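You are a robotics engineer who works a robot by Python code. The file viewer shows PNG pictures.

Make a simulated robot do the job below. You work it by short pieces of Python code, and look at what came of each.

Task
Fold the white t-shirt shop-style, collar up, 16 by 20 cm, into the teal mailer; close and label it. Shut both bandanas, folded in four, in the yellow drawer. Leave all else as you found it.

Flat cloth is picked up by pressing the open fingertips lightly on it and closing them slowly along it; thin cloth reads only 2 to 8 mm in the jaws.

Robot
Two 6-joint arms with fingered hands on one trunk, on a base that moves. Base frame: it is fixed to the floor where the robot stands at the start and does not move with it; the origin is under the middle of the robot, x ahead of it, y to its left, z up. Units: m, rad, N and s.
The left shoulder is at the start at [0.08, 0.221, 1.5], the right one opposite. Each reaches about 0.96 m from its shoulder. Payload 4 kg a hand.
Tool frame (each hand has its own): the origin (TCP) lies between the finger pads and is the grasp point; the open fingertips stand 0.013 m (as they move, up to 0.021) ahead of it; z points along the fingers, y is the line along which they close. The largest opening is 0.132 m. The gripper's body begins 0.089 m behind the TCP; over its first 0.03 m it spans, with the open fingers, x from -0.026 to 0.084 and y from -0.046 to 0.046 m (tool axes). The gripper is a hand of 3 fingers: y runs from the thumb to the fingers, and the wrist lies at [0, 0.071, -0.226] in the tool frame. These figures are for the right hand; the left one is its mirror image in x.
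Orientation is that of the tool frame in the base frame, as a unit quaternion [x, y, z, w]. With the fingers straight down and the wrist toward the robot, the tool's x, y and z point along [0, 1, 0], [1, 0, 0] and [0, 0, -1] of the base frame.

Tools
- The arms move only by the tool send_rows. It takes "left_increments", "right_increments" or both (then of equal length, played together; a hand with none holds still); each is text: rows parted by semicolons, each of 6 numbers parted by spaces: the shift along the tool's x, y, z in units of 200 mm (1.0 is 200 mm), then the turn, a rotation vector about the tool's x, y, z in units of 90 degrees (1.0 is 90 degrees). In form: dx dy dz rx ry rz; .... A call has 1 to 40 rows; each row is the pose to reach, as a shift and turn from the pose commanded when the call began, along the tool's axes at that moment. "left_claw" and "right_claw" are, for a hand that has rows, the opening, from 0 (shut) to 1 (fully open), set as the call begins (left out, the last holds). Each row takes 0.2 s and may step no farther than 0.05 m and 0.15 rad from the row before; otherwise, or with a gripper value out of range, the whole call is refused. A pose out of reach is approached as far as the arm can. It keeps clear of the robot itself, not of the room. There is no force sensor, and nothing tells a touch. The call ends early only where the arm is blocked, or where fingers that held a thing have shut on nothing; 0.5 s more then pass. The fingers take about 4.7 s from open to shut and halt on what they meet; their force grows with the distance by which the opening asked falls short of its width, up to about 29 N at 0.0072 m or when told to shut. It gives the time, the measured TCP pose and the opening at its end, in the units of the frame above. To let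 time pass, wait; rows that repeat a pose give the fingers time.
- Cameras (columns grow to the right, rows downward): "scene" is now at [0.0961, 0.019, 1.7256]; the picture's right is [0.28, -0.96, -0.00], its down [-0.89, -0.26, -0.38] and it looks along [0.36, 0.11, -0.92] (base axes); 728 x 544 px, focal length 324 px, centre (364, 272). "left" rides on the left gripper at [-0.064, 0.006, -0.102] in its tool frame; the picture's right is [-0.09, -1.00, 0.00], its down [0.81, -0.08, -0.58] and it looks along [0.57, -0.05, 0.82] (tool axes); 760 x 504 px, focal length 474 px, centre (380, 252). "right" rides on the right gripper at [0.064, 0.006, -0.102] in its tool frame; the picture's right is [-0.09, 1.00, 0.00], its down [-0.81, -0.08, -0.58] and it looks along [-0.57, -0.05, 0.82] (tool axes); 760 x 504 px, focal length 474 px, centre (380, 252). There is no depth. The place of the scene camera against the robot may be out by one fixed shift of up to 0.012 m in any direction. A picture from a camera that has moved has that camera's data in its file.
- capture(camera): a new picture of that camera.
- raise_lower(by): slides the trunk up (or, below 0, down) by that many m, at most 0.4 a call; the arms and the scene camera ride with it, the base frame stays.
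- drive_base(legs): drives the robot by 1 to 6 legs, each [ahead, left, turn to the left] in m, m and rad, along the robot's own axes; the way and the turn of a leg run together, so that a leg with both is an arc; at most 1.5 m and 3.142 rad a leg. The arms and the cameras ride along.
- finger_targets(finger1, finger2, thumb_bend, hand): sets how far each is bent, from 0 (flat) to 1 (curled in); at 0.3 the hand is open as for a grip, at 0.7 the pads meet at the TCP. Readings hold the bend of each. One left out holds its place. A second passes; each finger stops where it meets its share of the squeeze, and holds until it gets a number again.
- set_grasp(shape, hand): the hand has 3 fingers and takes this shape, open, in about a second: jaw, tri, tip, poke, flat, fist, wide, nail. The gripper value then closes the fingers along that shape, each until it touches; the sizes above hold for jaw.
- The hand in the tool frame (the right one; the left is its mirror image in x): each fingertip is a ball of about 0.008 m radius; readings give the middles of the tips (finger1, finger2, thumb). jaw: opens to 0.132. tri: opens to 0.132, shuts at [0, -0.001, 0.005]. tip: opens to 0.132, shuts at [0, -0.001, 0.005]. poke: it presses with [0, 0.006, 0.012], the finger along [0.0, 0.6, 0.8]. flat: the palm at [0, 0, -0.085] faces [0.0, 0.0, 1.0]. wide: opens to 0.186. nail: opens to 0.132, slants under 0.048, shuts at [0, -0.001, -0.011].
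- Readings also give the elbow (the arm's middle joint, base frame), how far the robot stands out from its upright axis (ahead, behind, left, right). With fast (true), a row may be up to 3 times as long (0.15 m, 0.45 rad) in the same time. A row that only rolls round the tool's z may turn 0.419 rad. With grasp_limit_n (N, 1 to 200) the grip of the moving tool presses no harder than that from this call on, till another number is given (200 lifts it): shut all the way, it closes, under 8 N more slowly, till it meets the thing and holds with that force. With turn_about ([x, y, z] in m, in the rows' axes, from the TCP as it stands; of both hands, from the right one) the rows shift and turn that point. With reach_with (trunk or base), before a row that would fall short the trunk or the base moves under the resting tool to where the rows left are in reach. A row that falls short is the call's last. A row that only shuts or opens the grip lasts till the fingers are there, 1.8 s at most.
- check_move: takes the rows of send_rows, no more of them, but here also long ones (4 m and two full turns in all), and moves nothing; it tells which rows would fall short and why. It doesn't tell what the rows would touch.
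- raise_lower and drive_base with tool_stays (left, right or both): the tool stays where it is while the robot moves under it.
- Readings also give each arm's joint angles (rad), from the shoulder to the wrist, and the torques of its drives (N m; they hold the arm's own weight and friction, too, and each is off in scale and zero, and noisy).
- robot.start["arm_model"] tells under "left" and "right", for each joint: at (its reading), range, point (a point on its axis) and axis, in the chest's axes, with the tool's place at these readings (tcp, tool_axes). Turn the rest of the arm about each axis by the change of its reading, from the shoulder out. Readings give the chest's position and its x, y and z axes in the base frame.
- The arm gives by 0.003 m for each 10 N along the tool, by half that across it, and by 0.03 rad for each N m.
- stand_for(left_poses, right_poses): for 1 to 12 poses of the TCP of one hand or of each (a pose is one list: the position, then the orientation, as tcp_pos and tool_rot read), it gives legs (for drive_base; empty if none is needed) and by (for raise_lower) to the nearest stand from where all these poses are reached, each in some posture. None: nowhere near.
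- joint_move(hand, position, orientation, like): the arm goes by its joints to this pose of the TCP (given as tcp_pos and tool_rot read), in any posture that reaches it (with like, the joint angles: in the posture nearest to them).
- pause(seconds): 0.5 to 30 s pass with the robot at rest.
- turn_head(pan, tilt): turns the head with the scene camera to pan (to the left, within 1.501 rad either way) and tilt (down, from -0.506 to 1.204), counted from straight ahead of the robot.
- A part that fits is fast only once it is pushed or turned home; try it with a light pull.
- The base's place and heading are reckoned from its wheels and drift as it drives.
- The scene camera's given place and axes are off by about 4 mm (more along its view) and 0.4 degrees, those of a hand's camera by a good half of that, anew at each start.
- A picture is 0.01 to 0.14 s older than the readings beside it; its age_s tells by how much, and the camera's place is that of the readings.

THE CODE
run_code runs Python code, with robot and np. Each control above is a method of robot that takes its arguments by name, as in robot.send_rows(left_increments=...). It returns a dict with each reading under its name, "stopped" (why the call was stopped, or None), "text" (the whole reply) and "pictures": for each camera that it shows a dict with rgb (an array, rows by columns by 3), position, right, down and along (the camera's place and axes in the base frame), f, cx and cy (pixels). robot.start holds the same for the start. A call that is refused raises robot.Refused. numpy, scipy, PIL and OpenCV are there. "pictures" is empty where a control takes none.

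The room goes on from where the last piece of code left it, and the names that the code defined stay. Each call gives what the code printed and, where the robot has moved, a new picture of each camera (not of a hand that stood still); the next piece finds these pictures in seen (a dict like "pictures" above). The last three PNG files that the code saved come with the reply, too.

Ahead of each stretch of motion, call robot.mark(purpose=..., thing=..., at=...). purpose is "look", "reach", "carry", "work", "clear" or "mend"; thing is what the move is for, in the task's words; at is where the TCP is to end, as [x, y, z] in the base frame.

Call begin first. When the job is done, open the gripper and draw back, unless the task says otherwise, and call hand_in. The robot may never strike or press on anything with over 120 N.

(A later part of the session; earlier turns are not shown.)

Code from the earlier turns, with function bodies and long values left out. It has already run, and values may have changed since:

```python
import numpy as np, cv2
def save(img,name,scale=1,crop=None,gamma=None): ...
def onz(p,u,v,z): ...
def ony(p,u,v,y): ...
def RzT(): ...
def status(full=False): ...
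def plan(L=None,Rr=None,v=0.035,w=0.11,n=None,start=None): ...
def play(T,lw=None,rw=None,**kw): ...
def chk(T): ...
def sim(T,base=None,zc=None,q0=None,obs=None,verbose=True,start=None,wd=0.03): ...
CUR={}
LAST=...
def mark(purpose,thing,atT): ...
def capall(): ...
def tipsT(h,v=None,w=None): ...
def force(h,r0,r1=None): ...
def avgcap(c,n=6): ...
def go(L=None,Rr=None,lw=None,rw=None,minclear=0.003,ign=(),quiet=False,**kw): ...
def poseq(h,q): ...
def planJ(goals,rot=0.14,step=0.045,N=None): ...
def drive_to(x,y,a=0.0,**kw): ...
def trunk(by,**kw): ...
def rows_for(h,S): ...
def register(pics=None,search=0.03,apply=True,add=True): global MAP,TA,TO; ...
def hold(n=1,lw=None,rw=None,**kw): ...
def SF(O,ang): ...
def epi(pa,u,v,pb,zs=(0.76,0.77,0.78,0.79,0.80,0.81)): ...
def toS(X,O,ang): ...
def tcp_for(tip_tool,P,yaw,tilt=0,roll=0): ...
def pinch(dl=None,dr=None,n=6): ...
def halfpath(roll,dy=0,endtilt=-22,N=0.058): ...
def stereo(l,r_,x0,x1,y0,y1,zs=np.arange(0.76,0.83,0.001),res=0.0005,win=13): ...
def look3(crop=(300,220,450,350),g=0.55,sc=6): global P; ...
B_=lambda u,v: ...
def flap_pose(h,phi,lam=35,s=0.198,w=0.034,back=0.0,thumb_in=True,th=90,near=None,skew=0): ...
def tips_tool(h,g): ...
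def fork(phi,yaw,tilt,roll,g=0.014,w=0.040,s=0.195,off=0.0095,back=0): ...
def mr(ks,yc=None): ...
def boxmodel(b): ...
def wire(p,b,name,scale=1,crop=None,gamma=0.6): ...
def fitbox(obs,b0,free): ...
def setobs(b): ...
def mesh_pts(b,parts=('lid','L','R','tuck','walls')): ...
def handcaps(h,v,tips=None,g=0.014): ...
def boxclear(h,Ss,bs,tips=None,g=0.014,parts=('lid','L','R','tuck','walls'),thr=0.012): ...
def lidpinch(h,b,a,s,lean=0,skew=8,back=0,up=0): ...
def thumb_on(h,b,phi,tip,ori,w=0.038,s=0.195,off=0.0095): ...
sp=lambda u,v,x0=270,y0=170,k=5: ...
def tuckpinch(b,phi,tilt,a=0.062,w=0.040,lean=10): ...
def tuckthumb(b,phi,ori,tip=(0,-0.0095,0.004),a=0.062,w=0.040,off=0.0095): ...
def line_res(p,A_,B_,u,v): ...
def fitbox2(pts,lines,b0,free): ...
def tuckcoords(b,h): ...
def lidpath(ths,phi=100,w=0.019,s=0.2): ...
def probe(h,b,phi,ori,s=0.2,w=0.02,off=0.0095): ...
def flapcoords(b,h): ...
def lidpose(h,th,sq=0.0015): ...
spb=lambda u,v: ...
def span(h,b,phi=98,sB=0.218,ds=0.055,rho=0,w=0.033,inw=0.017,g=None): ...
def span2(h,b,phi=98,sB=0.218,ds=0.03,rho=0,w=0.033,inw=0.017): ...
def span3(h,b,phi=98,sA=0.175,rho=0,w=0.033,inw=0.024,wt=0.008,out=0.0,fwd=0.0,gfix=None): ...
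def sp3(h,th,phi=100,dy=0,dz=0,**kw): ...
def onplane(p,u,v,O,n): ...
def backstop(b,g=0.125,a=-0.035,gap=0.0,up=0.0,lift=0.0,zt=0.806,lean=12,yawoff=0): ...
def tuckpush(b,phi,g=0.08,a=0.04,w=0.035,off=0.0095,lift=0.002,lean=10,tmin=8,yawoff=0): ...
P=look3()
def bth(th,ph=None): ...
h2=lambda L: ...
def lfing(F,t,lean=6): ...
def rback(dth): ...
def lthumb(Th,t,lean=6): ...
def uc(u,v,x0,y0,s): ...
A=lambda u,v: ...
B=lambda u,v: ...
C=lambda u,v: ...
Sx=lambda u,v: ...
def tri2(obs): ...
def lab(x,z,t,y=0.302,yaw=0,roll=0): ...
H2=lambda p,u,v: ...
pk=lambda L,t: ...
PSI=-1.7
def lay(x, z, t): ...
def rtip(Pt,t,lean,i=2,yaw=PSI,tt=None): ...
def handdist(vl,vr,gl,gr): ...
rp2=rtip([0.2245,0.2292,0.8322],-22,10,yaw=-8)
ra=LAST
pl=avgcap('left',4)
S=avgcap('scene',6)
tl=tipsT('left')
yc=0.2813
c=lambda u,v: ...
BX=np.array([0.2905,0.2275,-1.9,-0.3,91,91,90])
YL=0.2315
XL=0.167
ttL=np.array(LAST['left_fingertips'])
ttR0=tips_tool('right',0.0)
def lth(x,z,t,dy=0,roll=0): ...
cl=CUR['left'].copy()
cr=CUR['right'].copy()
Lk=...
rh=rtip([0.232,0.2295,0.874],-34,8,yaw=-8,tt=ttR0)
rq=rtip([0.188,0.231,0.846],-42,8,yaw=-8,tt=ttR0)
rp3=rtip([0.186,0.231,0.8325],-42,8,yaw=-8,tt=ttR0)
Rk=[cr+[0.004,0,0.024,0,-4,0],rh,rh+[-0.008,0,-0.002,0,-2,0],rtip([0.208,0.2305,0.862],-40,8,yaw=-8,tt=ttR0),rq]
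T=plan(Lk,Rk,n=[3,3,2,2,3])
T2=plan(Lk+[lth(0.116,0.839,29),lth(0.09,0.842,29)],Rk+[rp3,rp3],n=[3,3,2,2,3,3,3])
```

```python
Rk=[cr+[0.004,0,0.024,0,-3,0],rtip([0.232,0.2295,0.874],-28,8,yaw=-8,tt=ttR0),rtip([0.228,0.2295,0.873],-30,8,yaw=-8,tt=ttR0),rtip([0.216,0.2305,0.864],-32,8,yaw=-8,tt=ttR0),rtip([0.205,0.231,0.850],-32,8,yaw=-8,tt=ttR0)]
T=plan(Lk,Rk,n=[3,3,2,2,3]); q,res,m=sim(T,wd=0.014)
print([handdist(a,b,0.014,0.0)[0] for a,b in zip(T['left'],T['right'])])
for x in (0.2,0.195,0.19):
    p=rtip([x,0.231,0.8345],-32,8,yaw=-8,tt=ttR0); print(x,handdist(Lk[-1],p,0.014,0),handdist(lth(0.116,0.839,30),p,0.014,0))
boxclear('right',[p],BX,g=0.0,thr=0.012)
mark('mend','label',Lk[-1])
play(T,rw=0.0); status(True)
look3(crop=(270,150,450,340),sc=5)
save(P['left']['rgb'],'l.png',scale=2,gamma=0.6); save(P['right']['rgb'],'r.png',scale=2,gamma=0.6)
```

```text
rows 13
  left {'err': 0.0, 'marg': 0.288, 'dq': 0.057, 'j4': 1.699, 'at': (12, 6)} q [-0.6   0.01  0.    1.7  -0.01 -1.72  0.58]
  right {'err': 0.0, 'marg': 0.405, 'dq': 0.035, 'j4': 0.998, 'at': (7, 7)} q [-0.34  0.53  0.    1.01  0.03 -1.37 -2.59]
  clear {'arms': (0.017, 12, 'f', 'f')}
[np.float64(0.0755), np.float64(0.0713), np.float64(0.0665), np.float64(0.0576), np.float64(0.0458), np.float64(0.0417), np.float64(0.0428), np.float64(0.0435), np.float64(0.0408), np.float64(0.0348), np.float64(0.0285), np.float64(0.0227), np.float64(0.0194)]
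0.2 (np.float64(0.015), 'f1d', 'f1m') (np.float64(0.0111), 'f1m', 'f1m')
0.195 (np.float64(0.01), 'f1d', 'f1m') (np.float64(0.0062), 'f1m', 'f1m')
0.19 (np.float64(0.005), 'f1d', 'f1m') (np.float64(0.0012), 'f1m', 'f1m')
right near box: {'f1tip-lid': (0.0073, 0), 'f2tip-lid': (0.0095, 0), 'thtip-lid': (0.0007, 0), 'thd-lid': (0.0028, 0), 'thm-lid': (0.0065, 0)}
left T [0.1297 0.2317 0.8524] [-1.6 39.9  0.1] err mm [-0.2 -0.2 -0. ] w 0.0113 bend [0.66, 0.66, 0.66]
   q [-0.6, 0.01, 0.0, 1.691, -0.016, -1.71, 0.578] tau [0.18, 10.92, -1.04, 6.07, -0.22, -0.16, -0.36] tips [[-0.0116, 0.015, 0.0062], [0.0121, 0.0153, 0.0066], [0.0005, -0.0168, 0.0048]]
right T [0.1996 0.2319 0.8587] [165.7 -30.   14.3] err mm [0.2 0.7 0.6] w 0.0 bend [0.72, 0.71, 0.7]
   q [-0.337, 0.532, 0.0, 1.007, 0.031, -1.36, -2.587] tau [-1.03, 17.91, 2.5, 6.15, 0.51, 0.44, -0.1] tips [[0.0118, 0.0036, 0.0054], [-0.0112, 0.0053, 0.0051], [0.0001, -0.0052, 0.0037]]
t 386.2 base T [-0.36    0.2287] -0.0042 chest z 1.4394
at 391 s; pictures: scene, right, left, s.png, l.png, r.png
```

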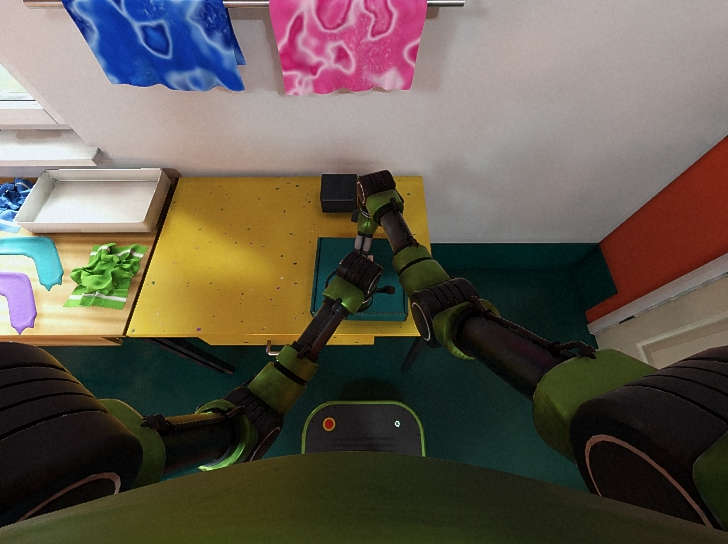

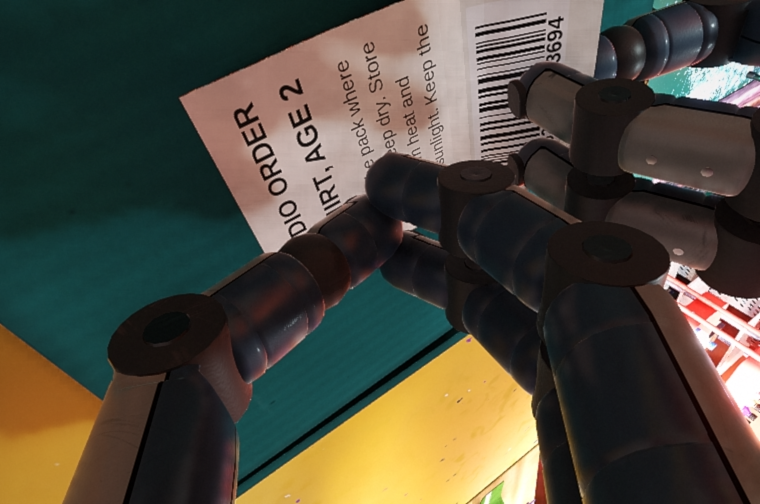

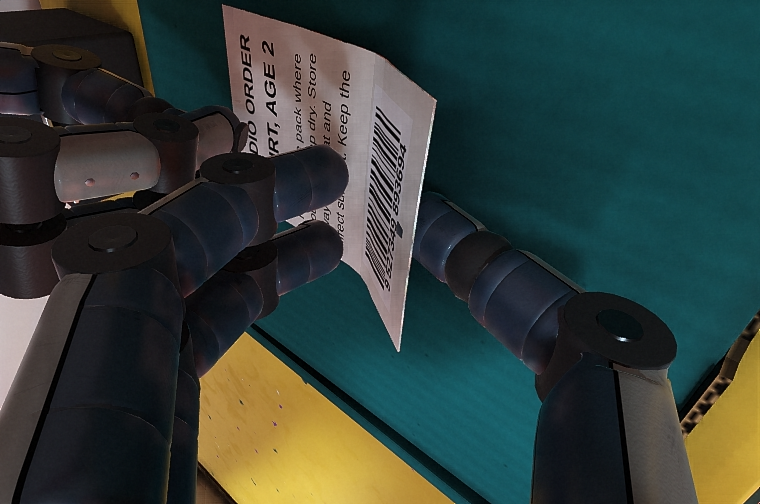

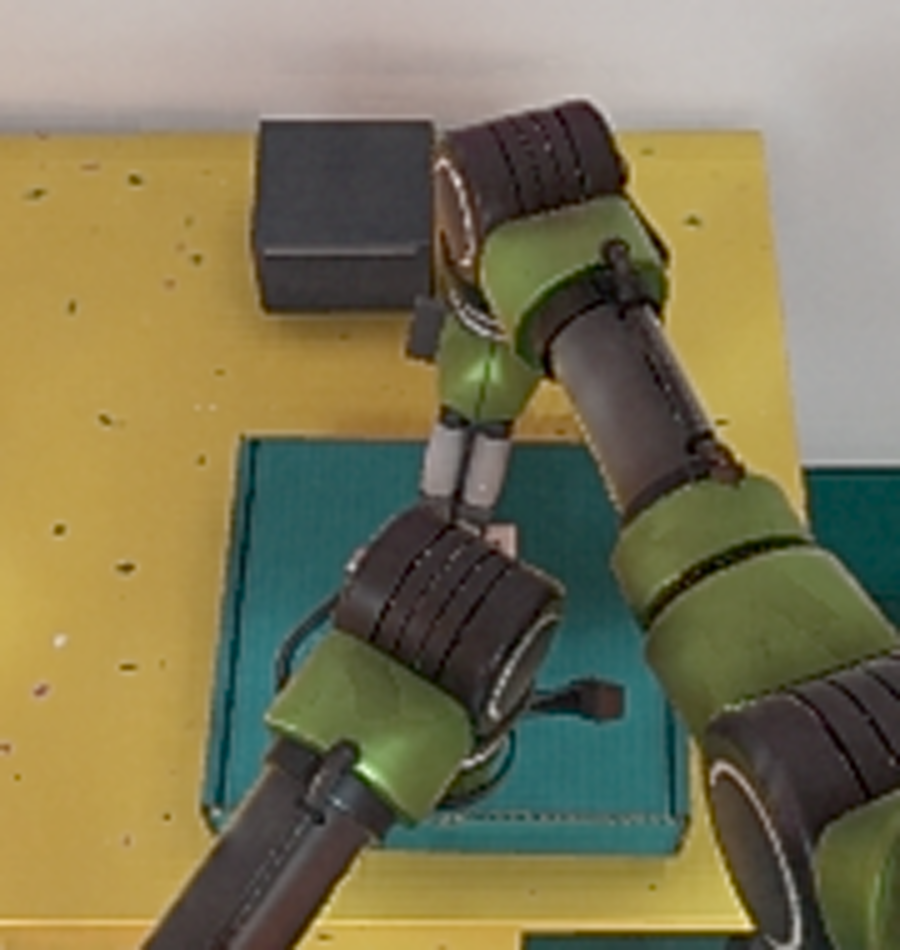

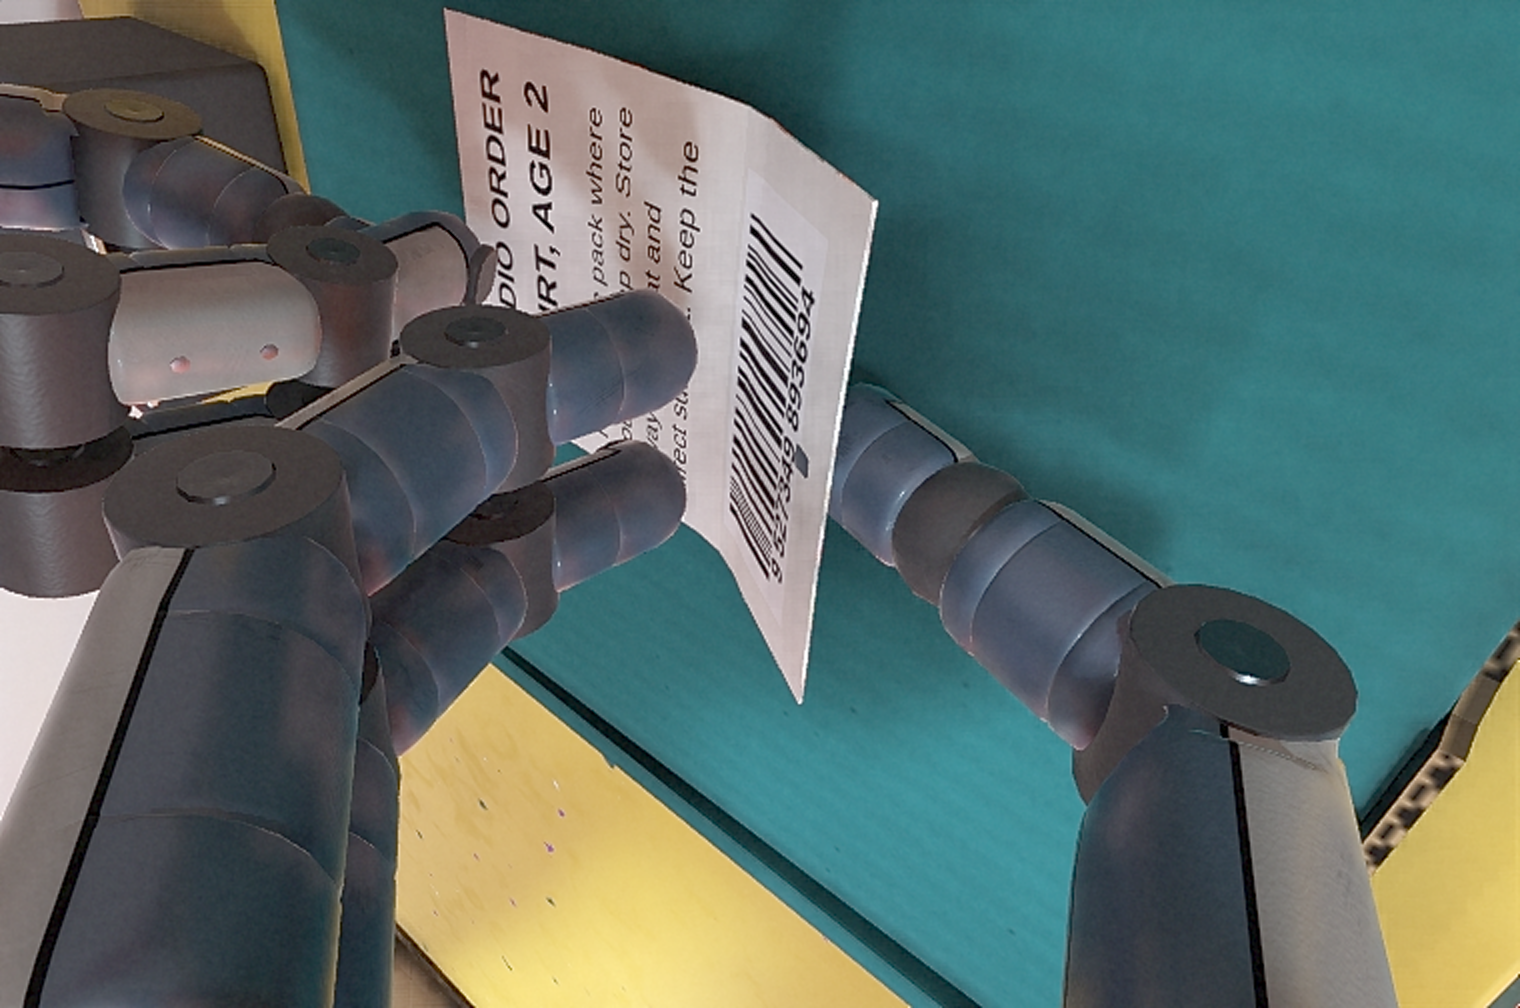

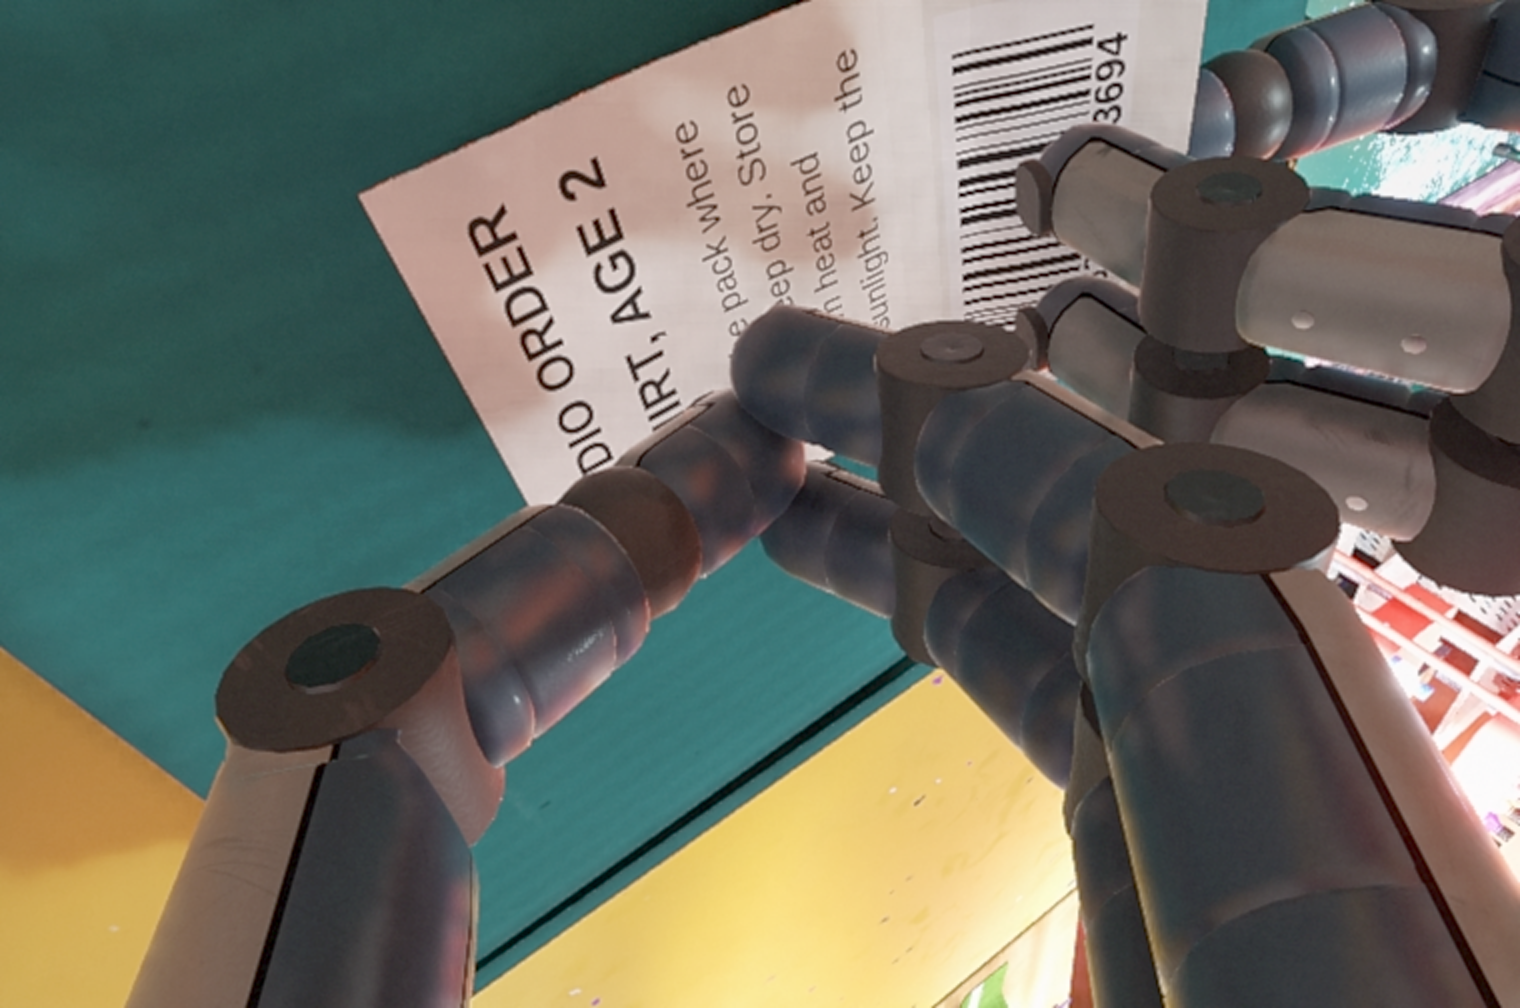

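```python
print(onz(*H2(P['right'],359,194),0.8268).round(4), onz(*H2(P['left'],445,8),0.8268).round(4))
ttR0=np.array(LAST['right_fingertips'])
rp3=rtip([0.196,0.231,0.8322],-31,8,yaw=-8,tt=ttR0)
mark('work','press the label on the lid',rp3)
ra=LAST
go(None,[rp3],n=[3],quiet=True,minclear=-0.005); print(tipsT('right').round(4),force('right',ra))
Pa=capall(); ra=LAST
Lk=[lth(0.117,0.841,35),lth(0.111,0.841,33)]
T=plan(Lk,None,n=[2,2]); q,res,m=sim(T,wd=0.014)
mark('mend','label',Lk[-1])
play(T); status(True); print(force('right',ra))
look3(crop=(270,150,450,340),sc=5)
save(P['left']['rgb'],'l.png',scale=2,gamma=0.6); save(np.hstack([Pa['right']['rgb'],P['right']['rgb']]),'r.png',gamma=0.6)
```

```text
[0.2246 0.1919 0.8268] [0.221  0.1922 0.8268]
left T [0.1296 0.2316 0.8524] [-1.7 39.8 -0. ] err mm [-0.4 -0.2 -0. ] w 0.0127 bend [0.66, 0.66, 0.66]
right T [0.1933 0.2312 0.8389] [165.9 -29.2  14.1] err mm [-0.1  0.2  0.9] w 0.0 bend [0.72, 0.71, 0.7]
t 393.0 base T [-0.36    0.2286] -0.0042 chest z 1.4394
[[0.1851 0.2213 0.8348]
 [0.1887 0.2438 0.8387]
 [0.1949 0.2313 0.8343]] [0.7 0.1 1.5]
rows 4
  left {'err': 0.0, 'marg': 0.163, 'dq': 0.051, 'j4': 1.678, 'at': (3, 6)} q [-0.57  0.05  0.    1.68  0.05 -1.84  0.56]
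  clear {'arms': (0.008, 3, 'wrist', 'fore')}
left T [0.1216 0.2318 0.8529] [-1.7 33.   0. ] err mm [-0.5 -0.3 -0.3] w 0.0127 bend [0.66, 0.66, 0.66]
   q [-0.574, 0.052, 0.0, 1.67, 0.051, -1.834, 0.562] tau [-0.72, 11.21, -1.31, 6.14, -0.22, -0.39, -0.32] tips [[-0.0116, 0.015, 0.0062], [0.0121, 0.0153, 0.0066], [-0.0001, -0.017, 0.004]]
right T [0.193  0.2313 0.8385] [165.9 -29.2  14.1] err mm [-0.4  0.4  0.5] w 0.0 bend [0.72, 0.71, 0.71]
   q [-0.344, 0.511, 0.0, 0.984, 0.021, -1.306, -2.58] tau [-0.78, 18.18, 2.42, 6.14, 0.41, 0.43, -0.1] tips [[0.0118, 0.0036, 0.0054], [-0.0128, 0.0033, 0.0054], [0.0001, -0.0038, 0.0031]]
t 395.5 base T [-0.36    0.2287] -0.0042 chest z 1.4394
[-0.9  0.3 -1.7]
at 395 s; pictures: scene, right, left, s.png, l.png, r.png
```

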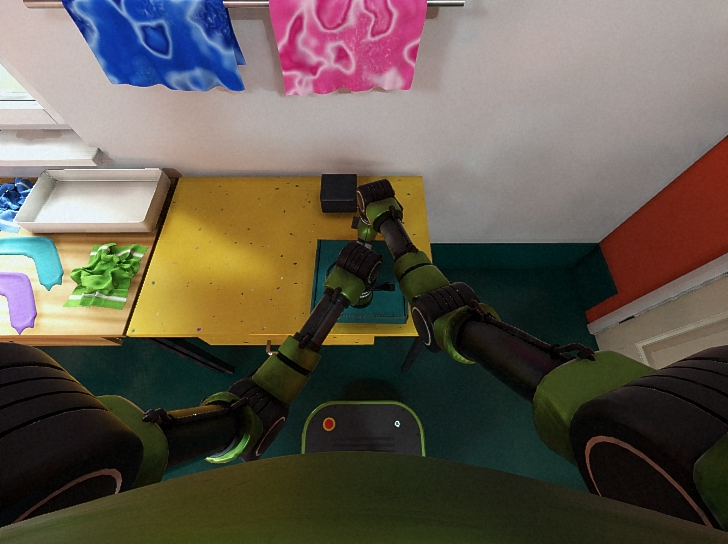

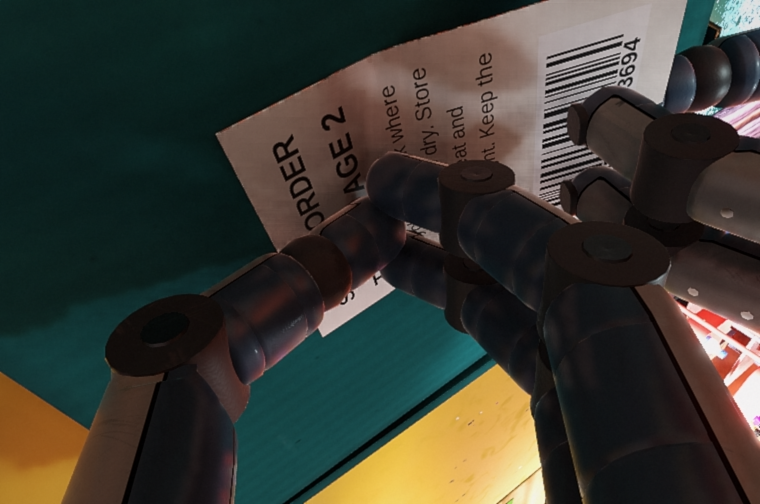

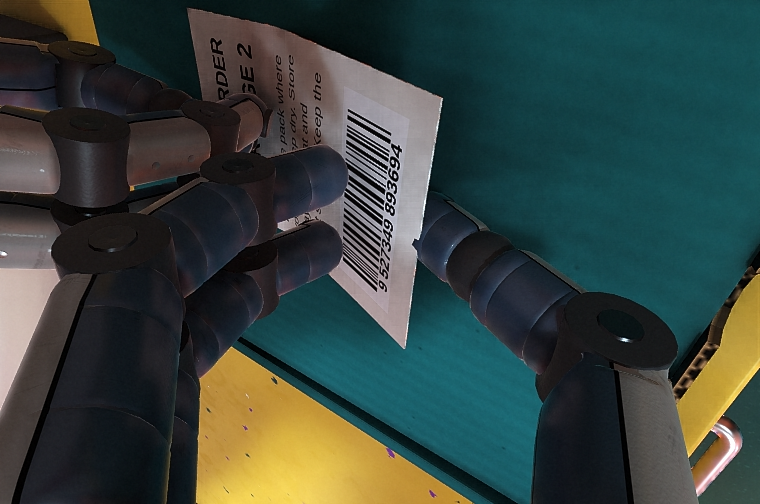

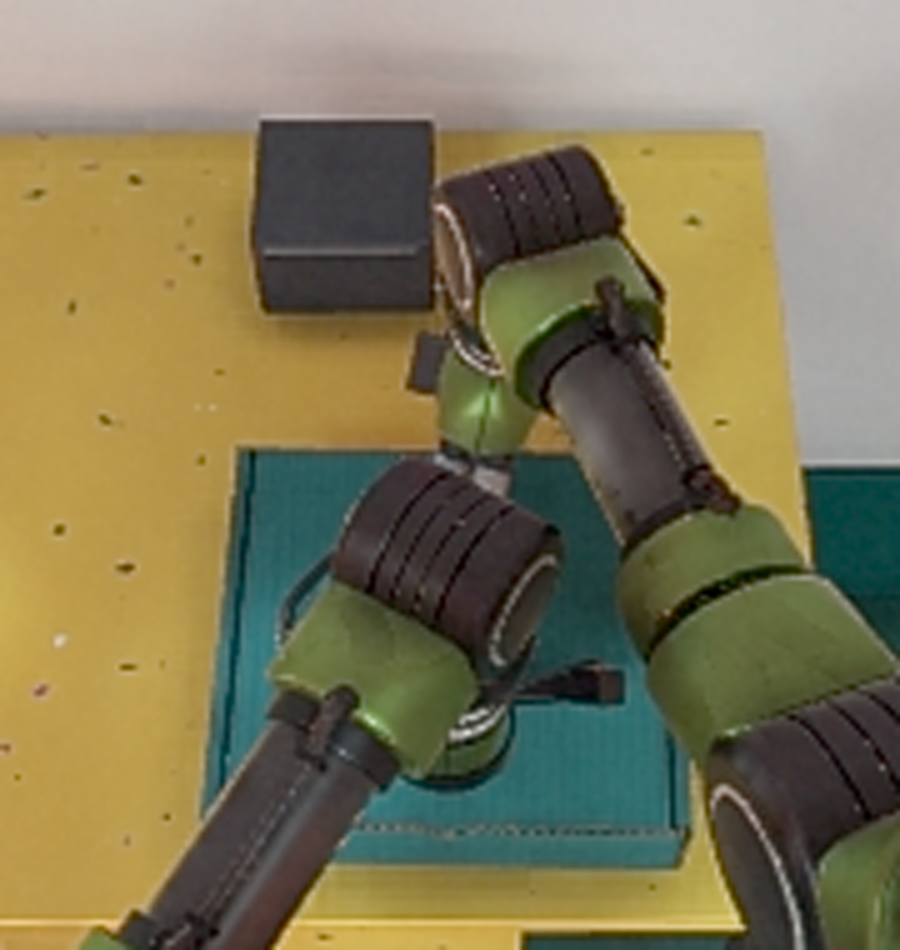

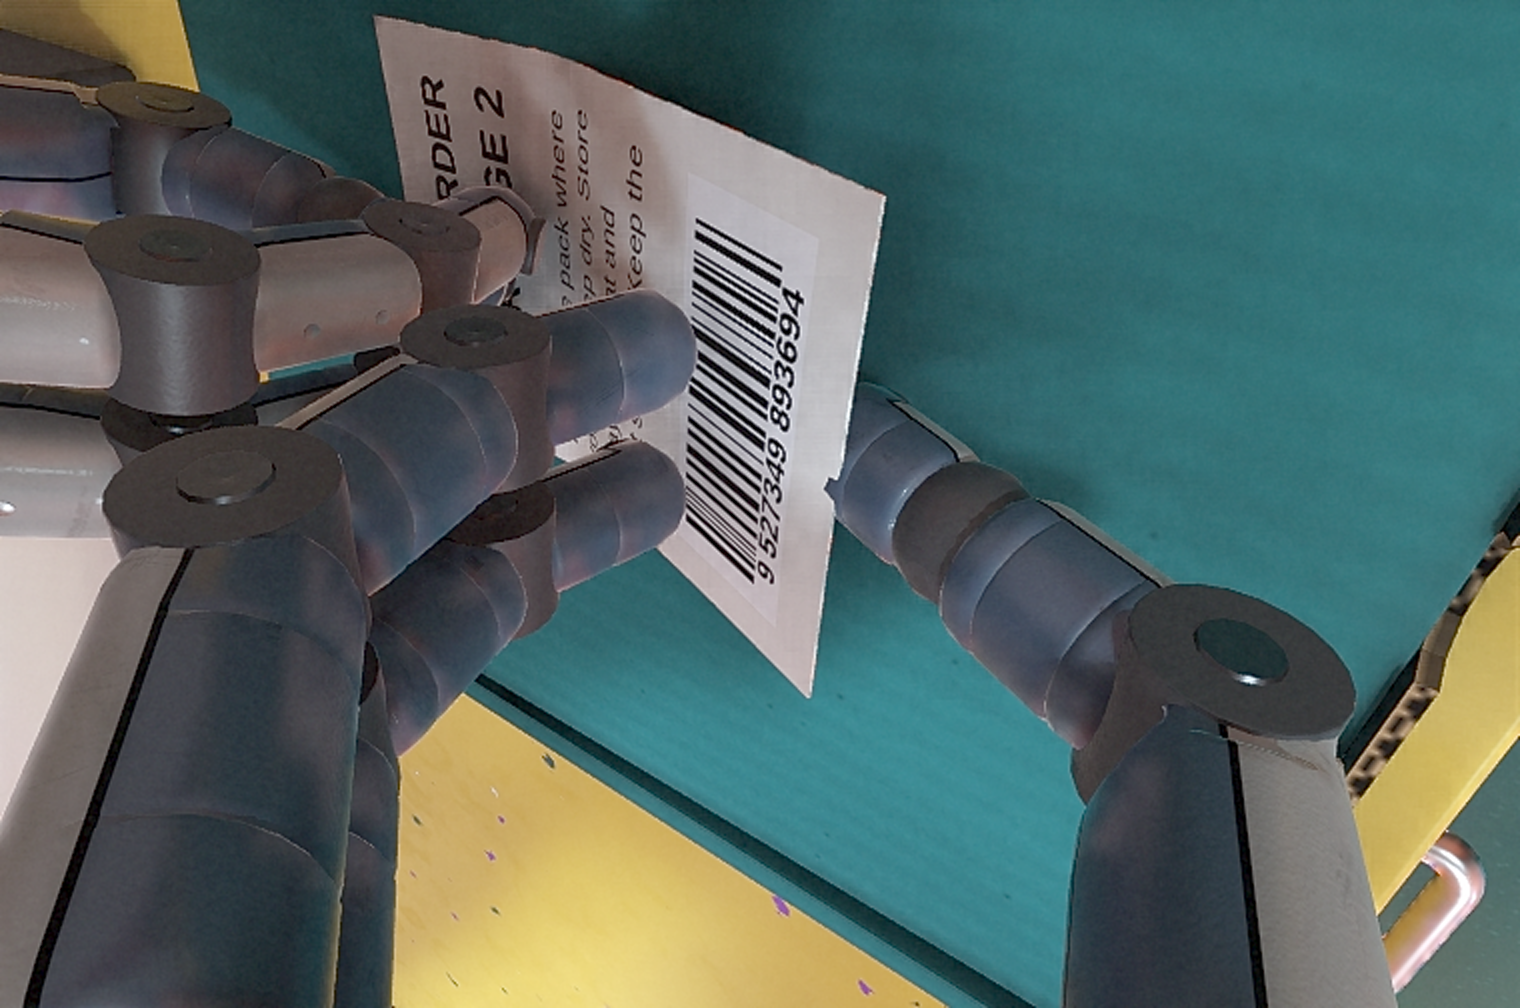

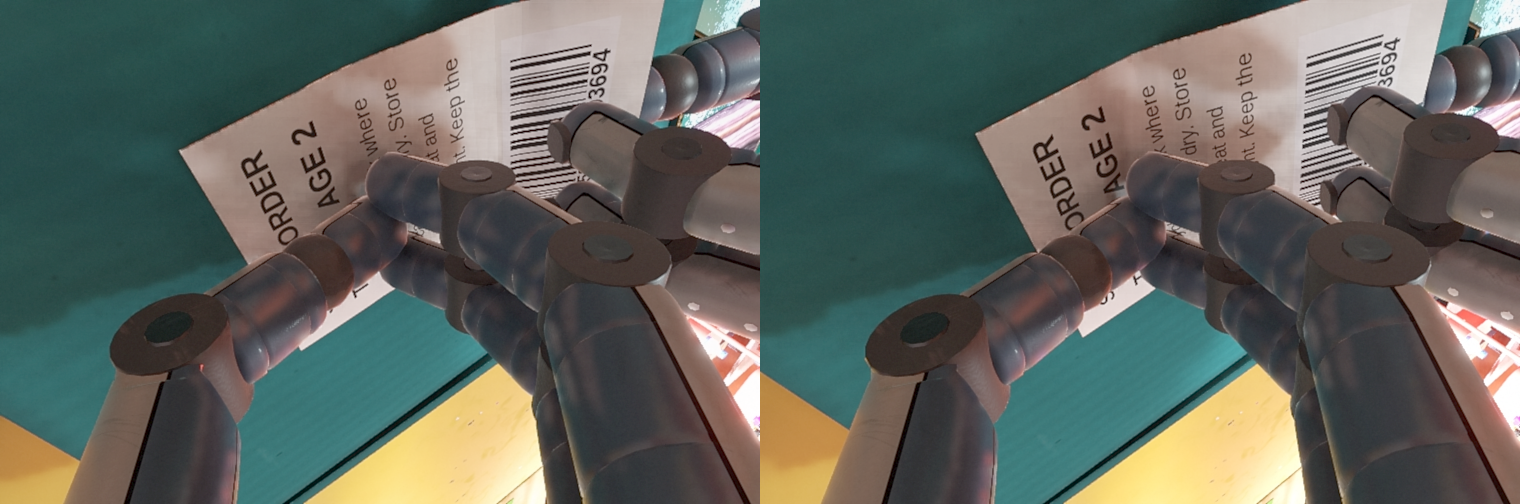

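```python
ra=LAST; t0=tipsT('right'); Pa=P
rp4=CUR['right']+[0,0,-0.0042,0,0,0]
mark('work','press the label on the lid',rp4)
go(None,[rp4],n=[1],quiet=True,minclear=-0.005); print((tipsT('right')-t0).round(4),force('right',ra))
look3(crop=(270,150,450,340),sc=5)
save(P['left']['rgb'],'l.png',scale=2,gamma=0.6); save(np.hstack([Pa['right']['rgb'],P['right']['rgb']]),'r.png',gamma=0.6)
```

```text
left T [0.1206 0.2318 0.8534] [-1.7 33.   0. ] err mm [-1.5 -0.3  0.2] w 0.012 bend [0.66, 0.66, 0.66]
right T [0.1936 0.2314 0.8364] [166.  -29.2  13.9] err mm [0.2 0.5 2.6] w 0.0 bend [0.71, 0.71, 0.73]
t 396.3 base T [-0.36    0.2286] -0.0042 chest z 1.4395
[[ 0.0006  0.0001 -0.0021]
 [-0.0003 -0.0003 -0.0006]
 [ 0.0007 -0.0005 -0.001 ]] [-0.9 -0.3  5.3]
at 396 s; pictures: scene, s.png, l.png, r.png
```

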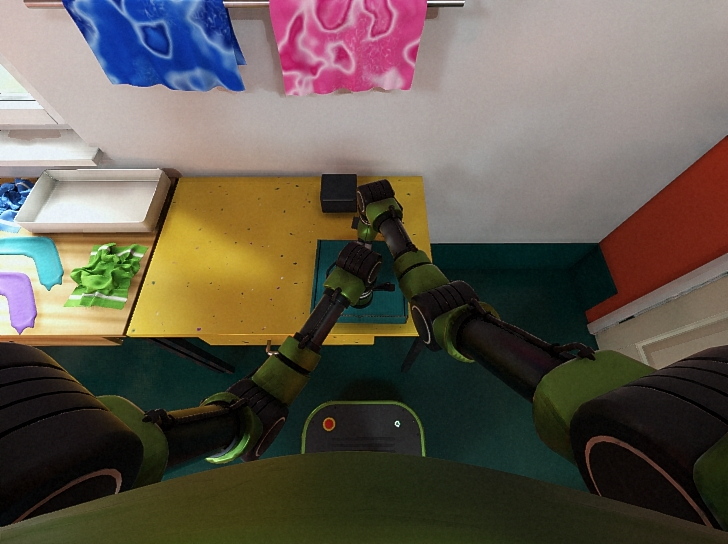

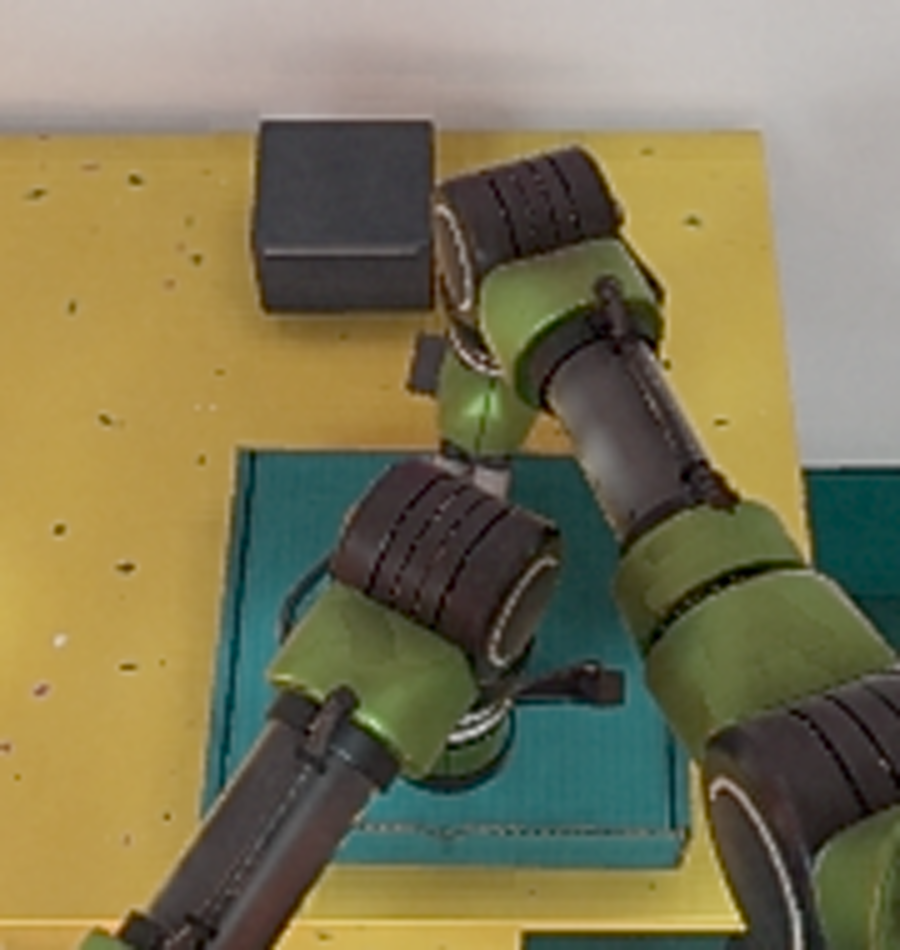

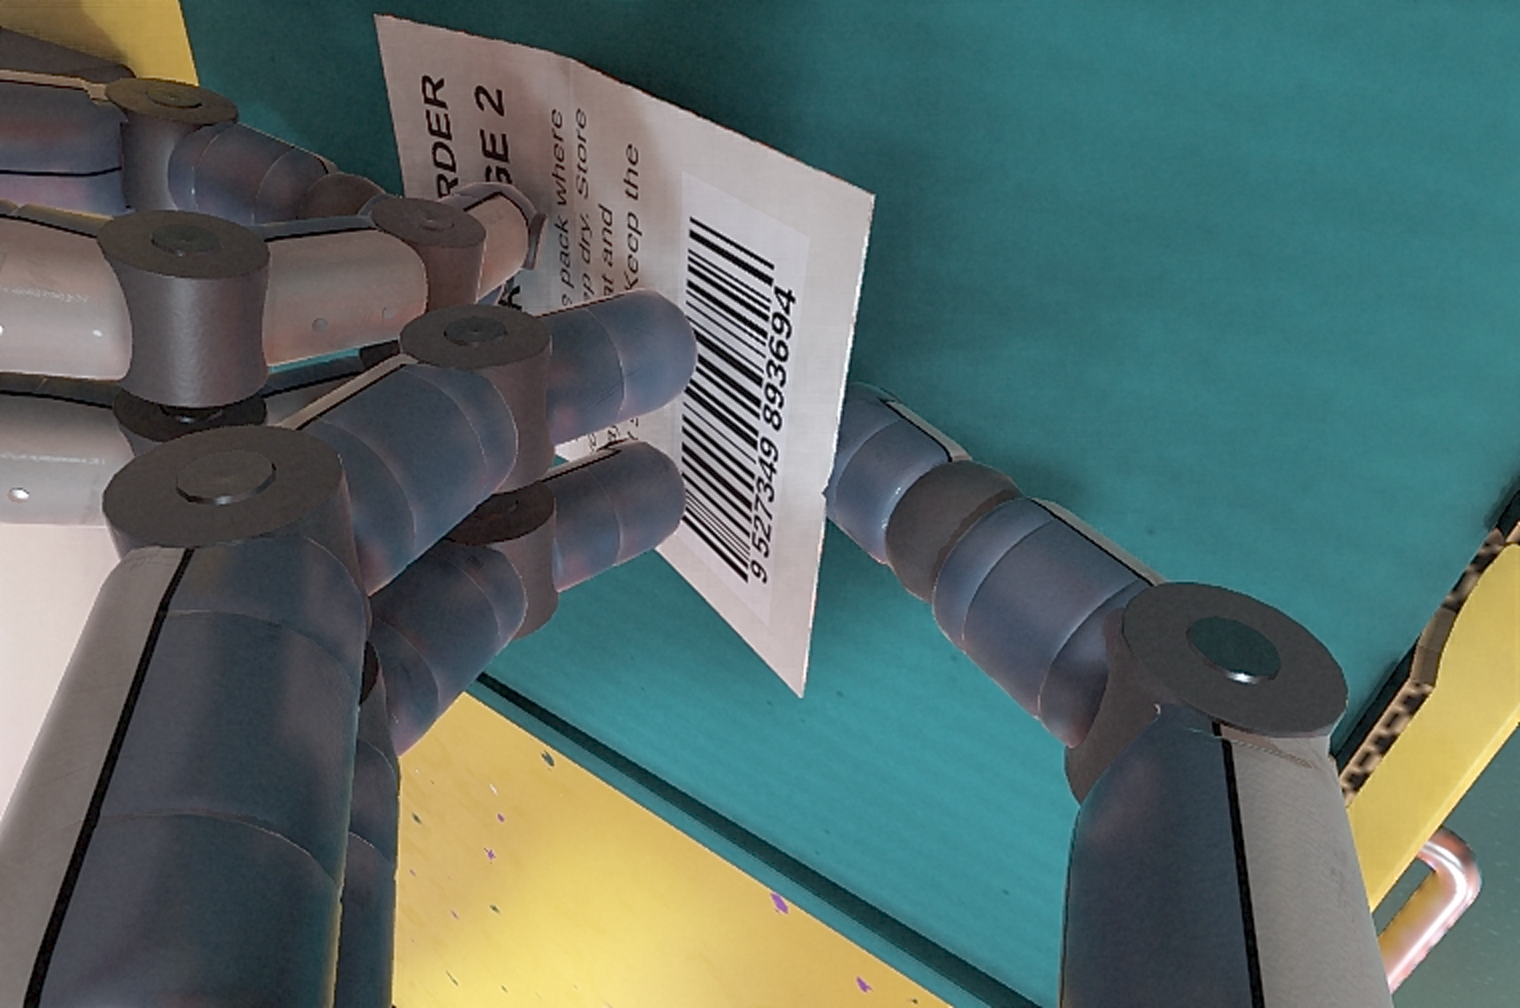

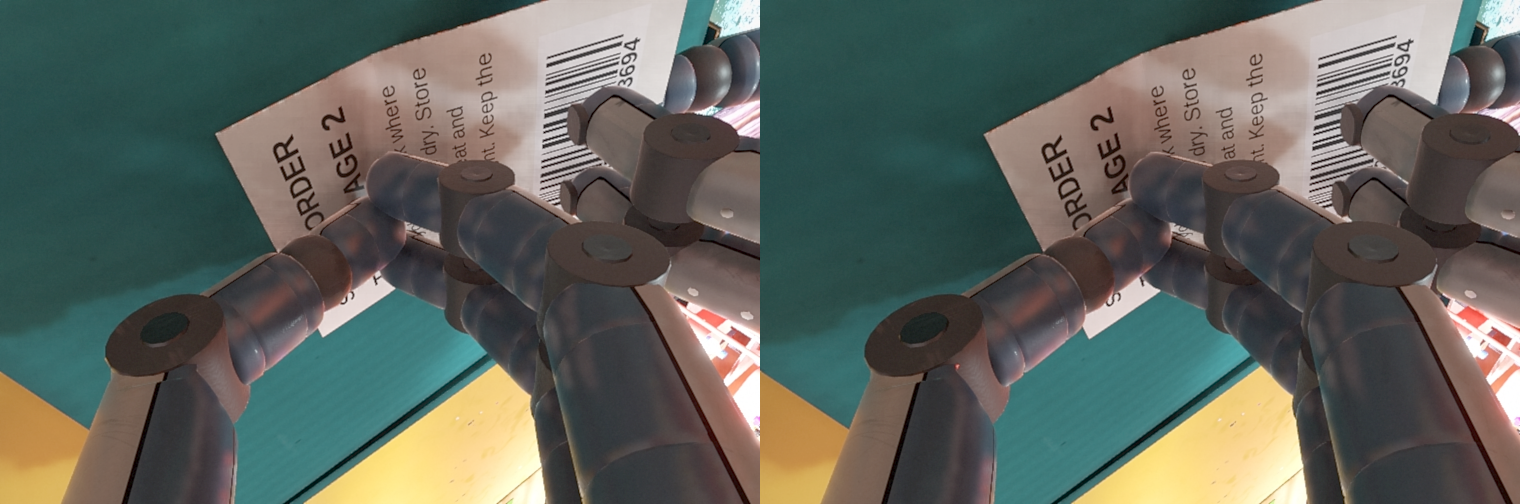

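```python
ra=LAST; Pa=P
Lk=[lth(0.1065,0.840,32,roll=-10),lth(0.101,0.8395,32,roll=-22)]
T=plan(Lk,None,n=[2,2]); q,res,m=sim(T,wd=0.014); boxclear('left',T['left'],BX,g=0.014,thr=0.01)
assert res['left']['err']<1e-3
mark('mend','label',Lk[-1])
play(T); status(True); print(force('right',ra))
look3(crop=(270,150,450,340),sc=5)
save(P['left']['rgb'],'l.png',scale=2,gamma=0.6); save(np.hstack([Pa['right']['rgb'],P['right']['rgb']]),'r.png',gamma=0.6)
```

```text
rows 4
  left {'err': 0.0, 'marg': 0.189, 'dq': 0.105, 'j4': 1.705, 'at': (0, 6)} q [-0.37 -0.08  0.    1.77  0.39 -1.69  0.37]
  clear {'arms': (0.023, 0, 'f', 'f')}
left near box: {'thtip-lid': (0.0059, 3), 'thd-lid': (0.0091, 3)}
left T [0.1107 0.2371 0.852 ] [ -1.5  32.  -21.8] err mm [-1.5  0.2  1. ] w 0.0127 bend [0.66, 0.66, 0.66]
   q [-0.367, -0.072, 0.0, 1.763, 0.391, -1.682, 0.367] tau [0.14, 9.76, -1.46, 6.23, 0.15, 0.0, -0.34] tips [[-0.0116, 0.015, 0.0062], [0.0121, 0.0153, 0.0066], [0.0002, -0.0159, 0.0036]]
right T [0.1941 0.2315 0.8369] [165.9 -29.4  13.9] err mm [0.7 0.5 3.1] w 0.0 bend [0.71, 0.71, 0.7]
   q [-0.342, 0.522, 0.0, 0.962, 0.021, -1.293, -2.581] tau [-1.19, 14.98, 2.43, 4.53, 0.22, 0.81, -0.1] tips [[0.0123, 0.0057, 0.0062], [-0.0124, 0.0048, 0.0045], [-0.0001, -0.002, 0.0017]]
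t 397.9 base T [-0.36    0.2287] -0.0042 chest z 1.4394
[ 0.7 -0.6  1.2]
at 398 s; pictures: scene, left, s.png, l.png, r.png
```

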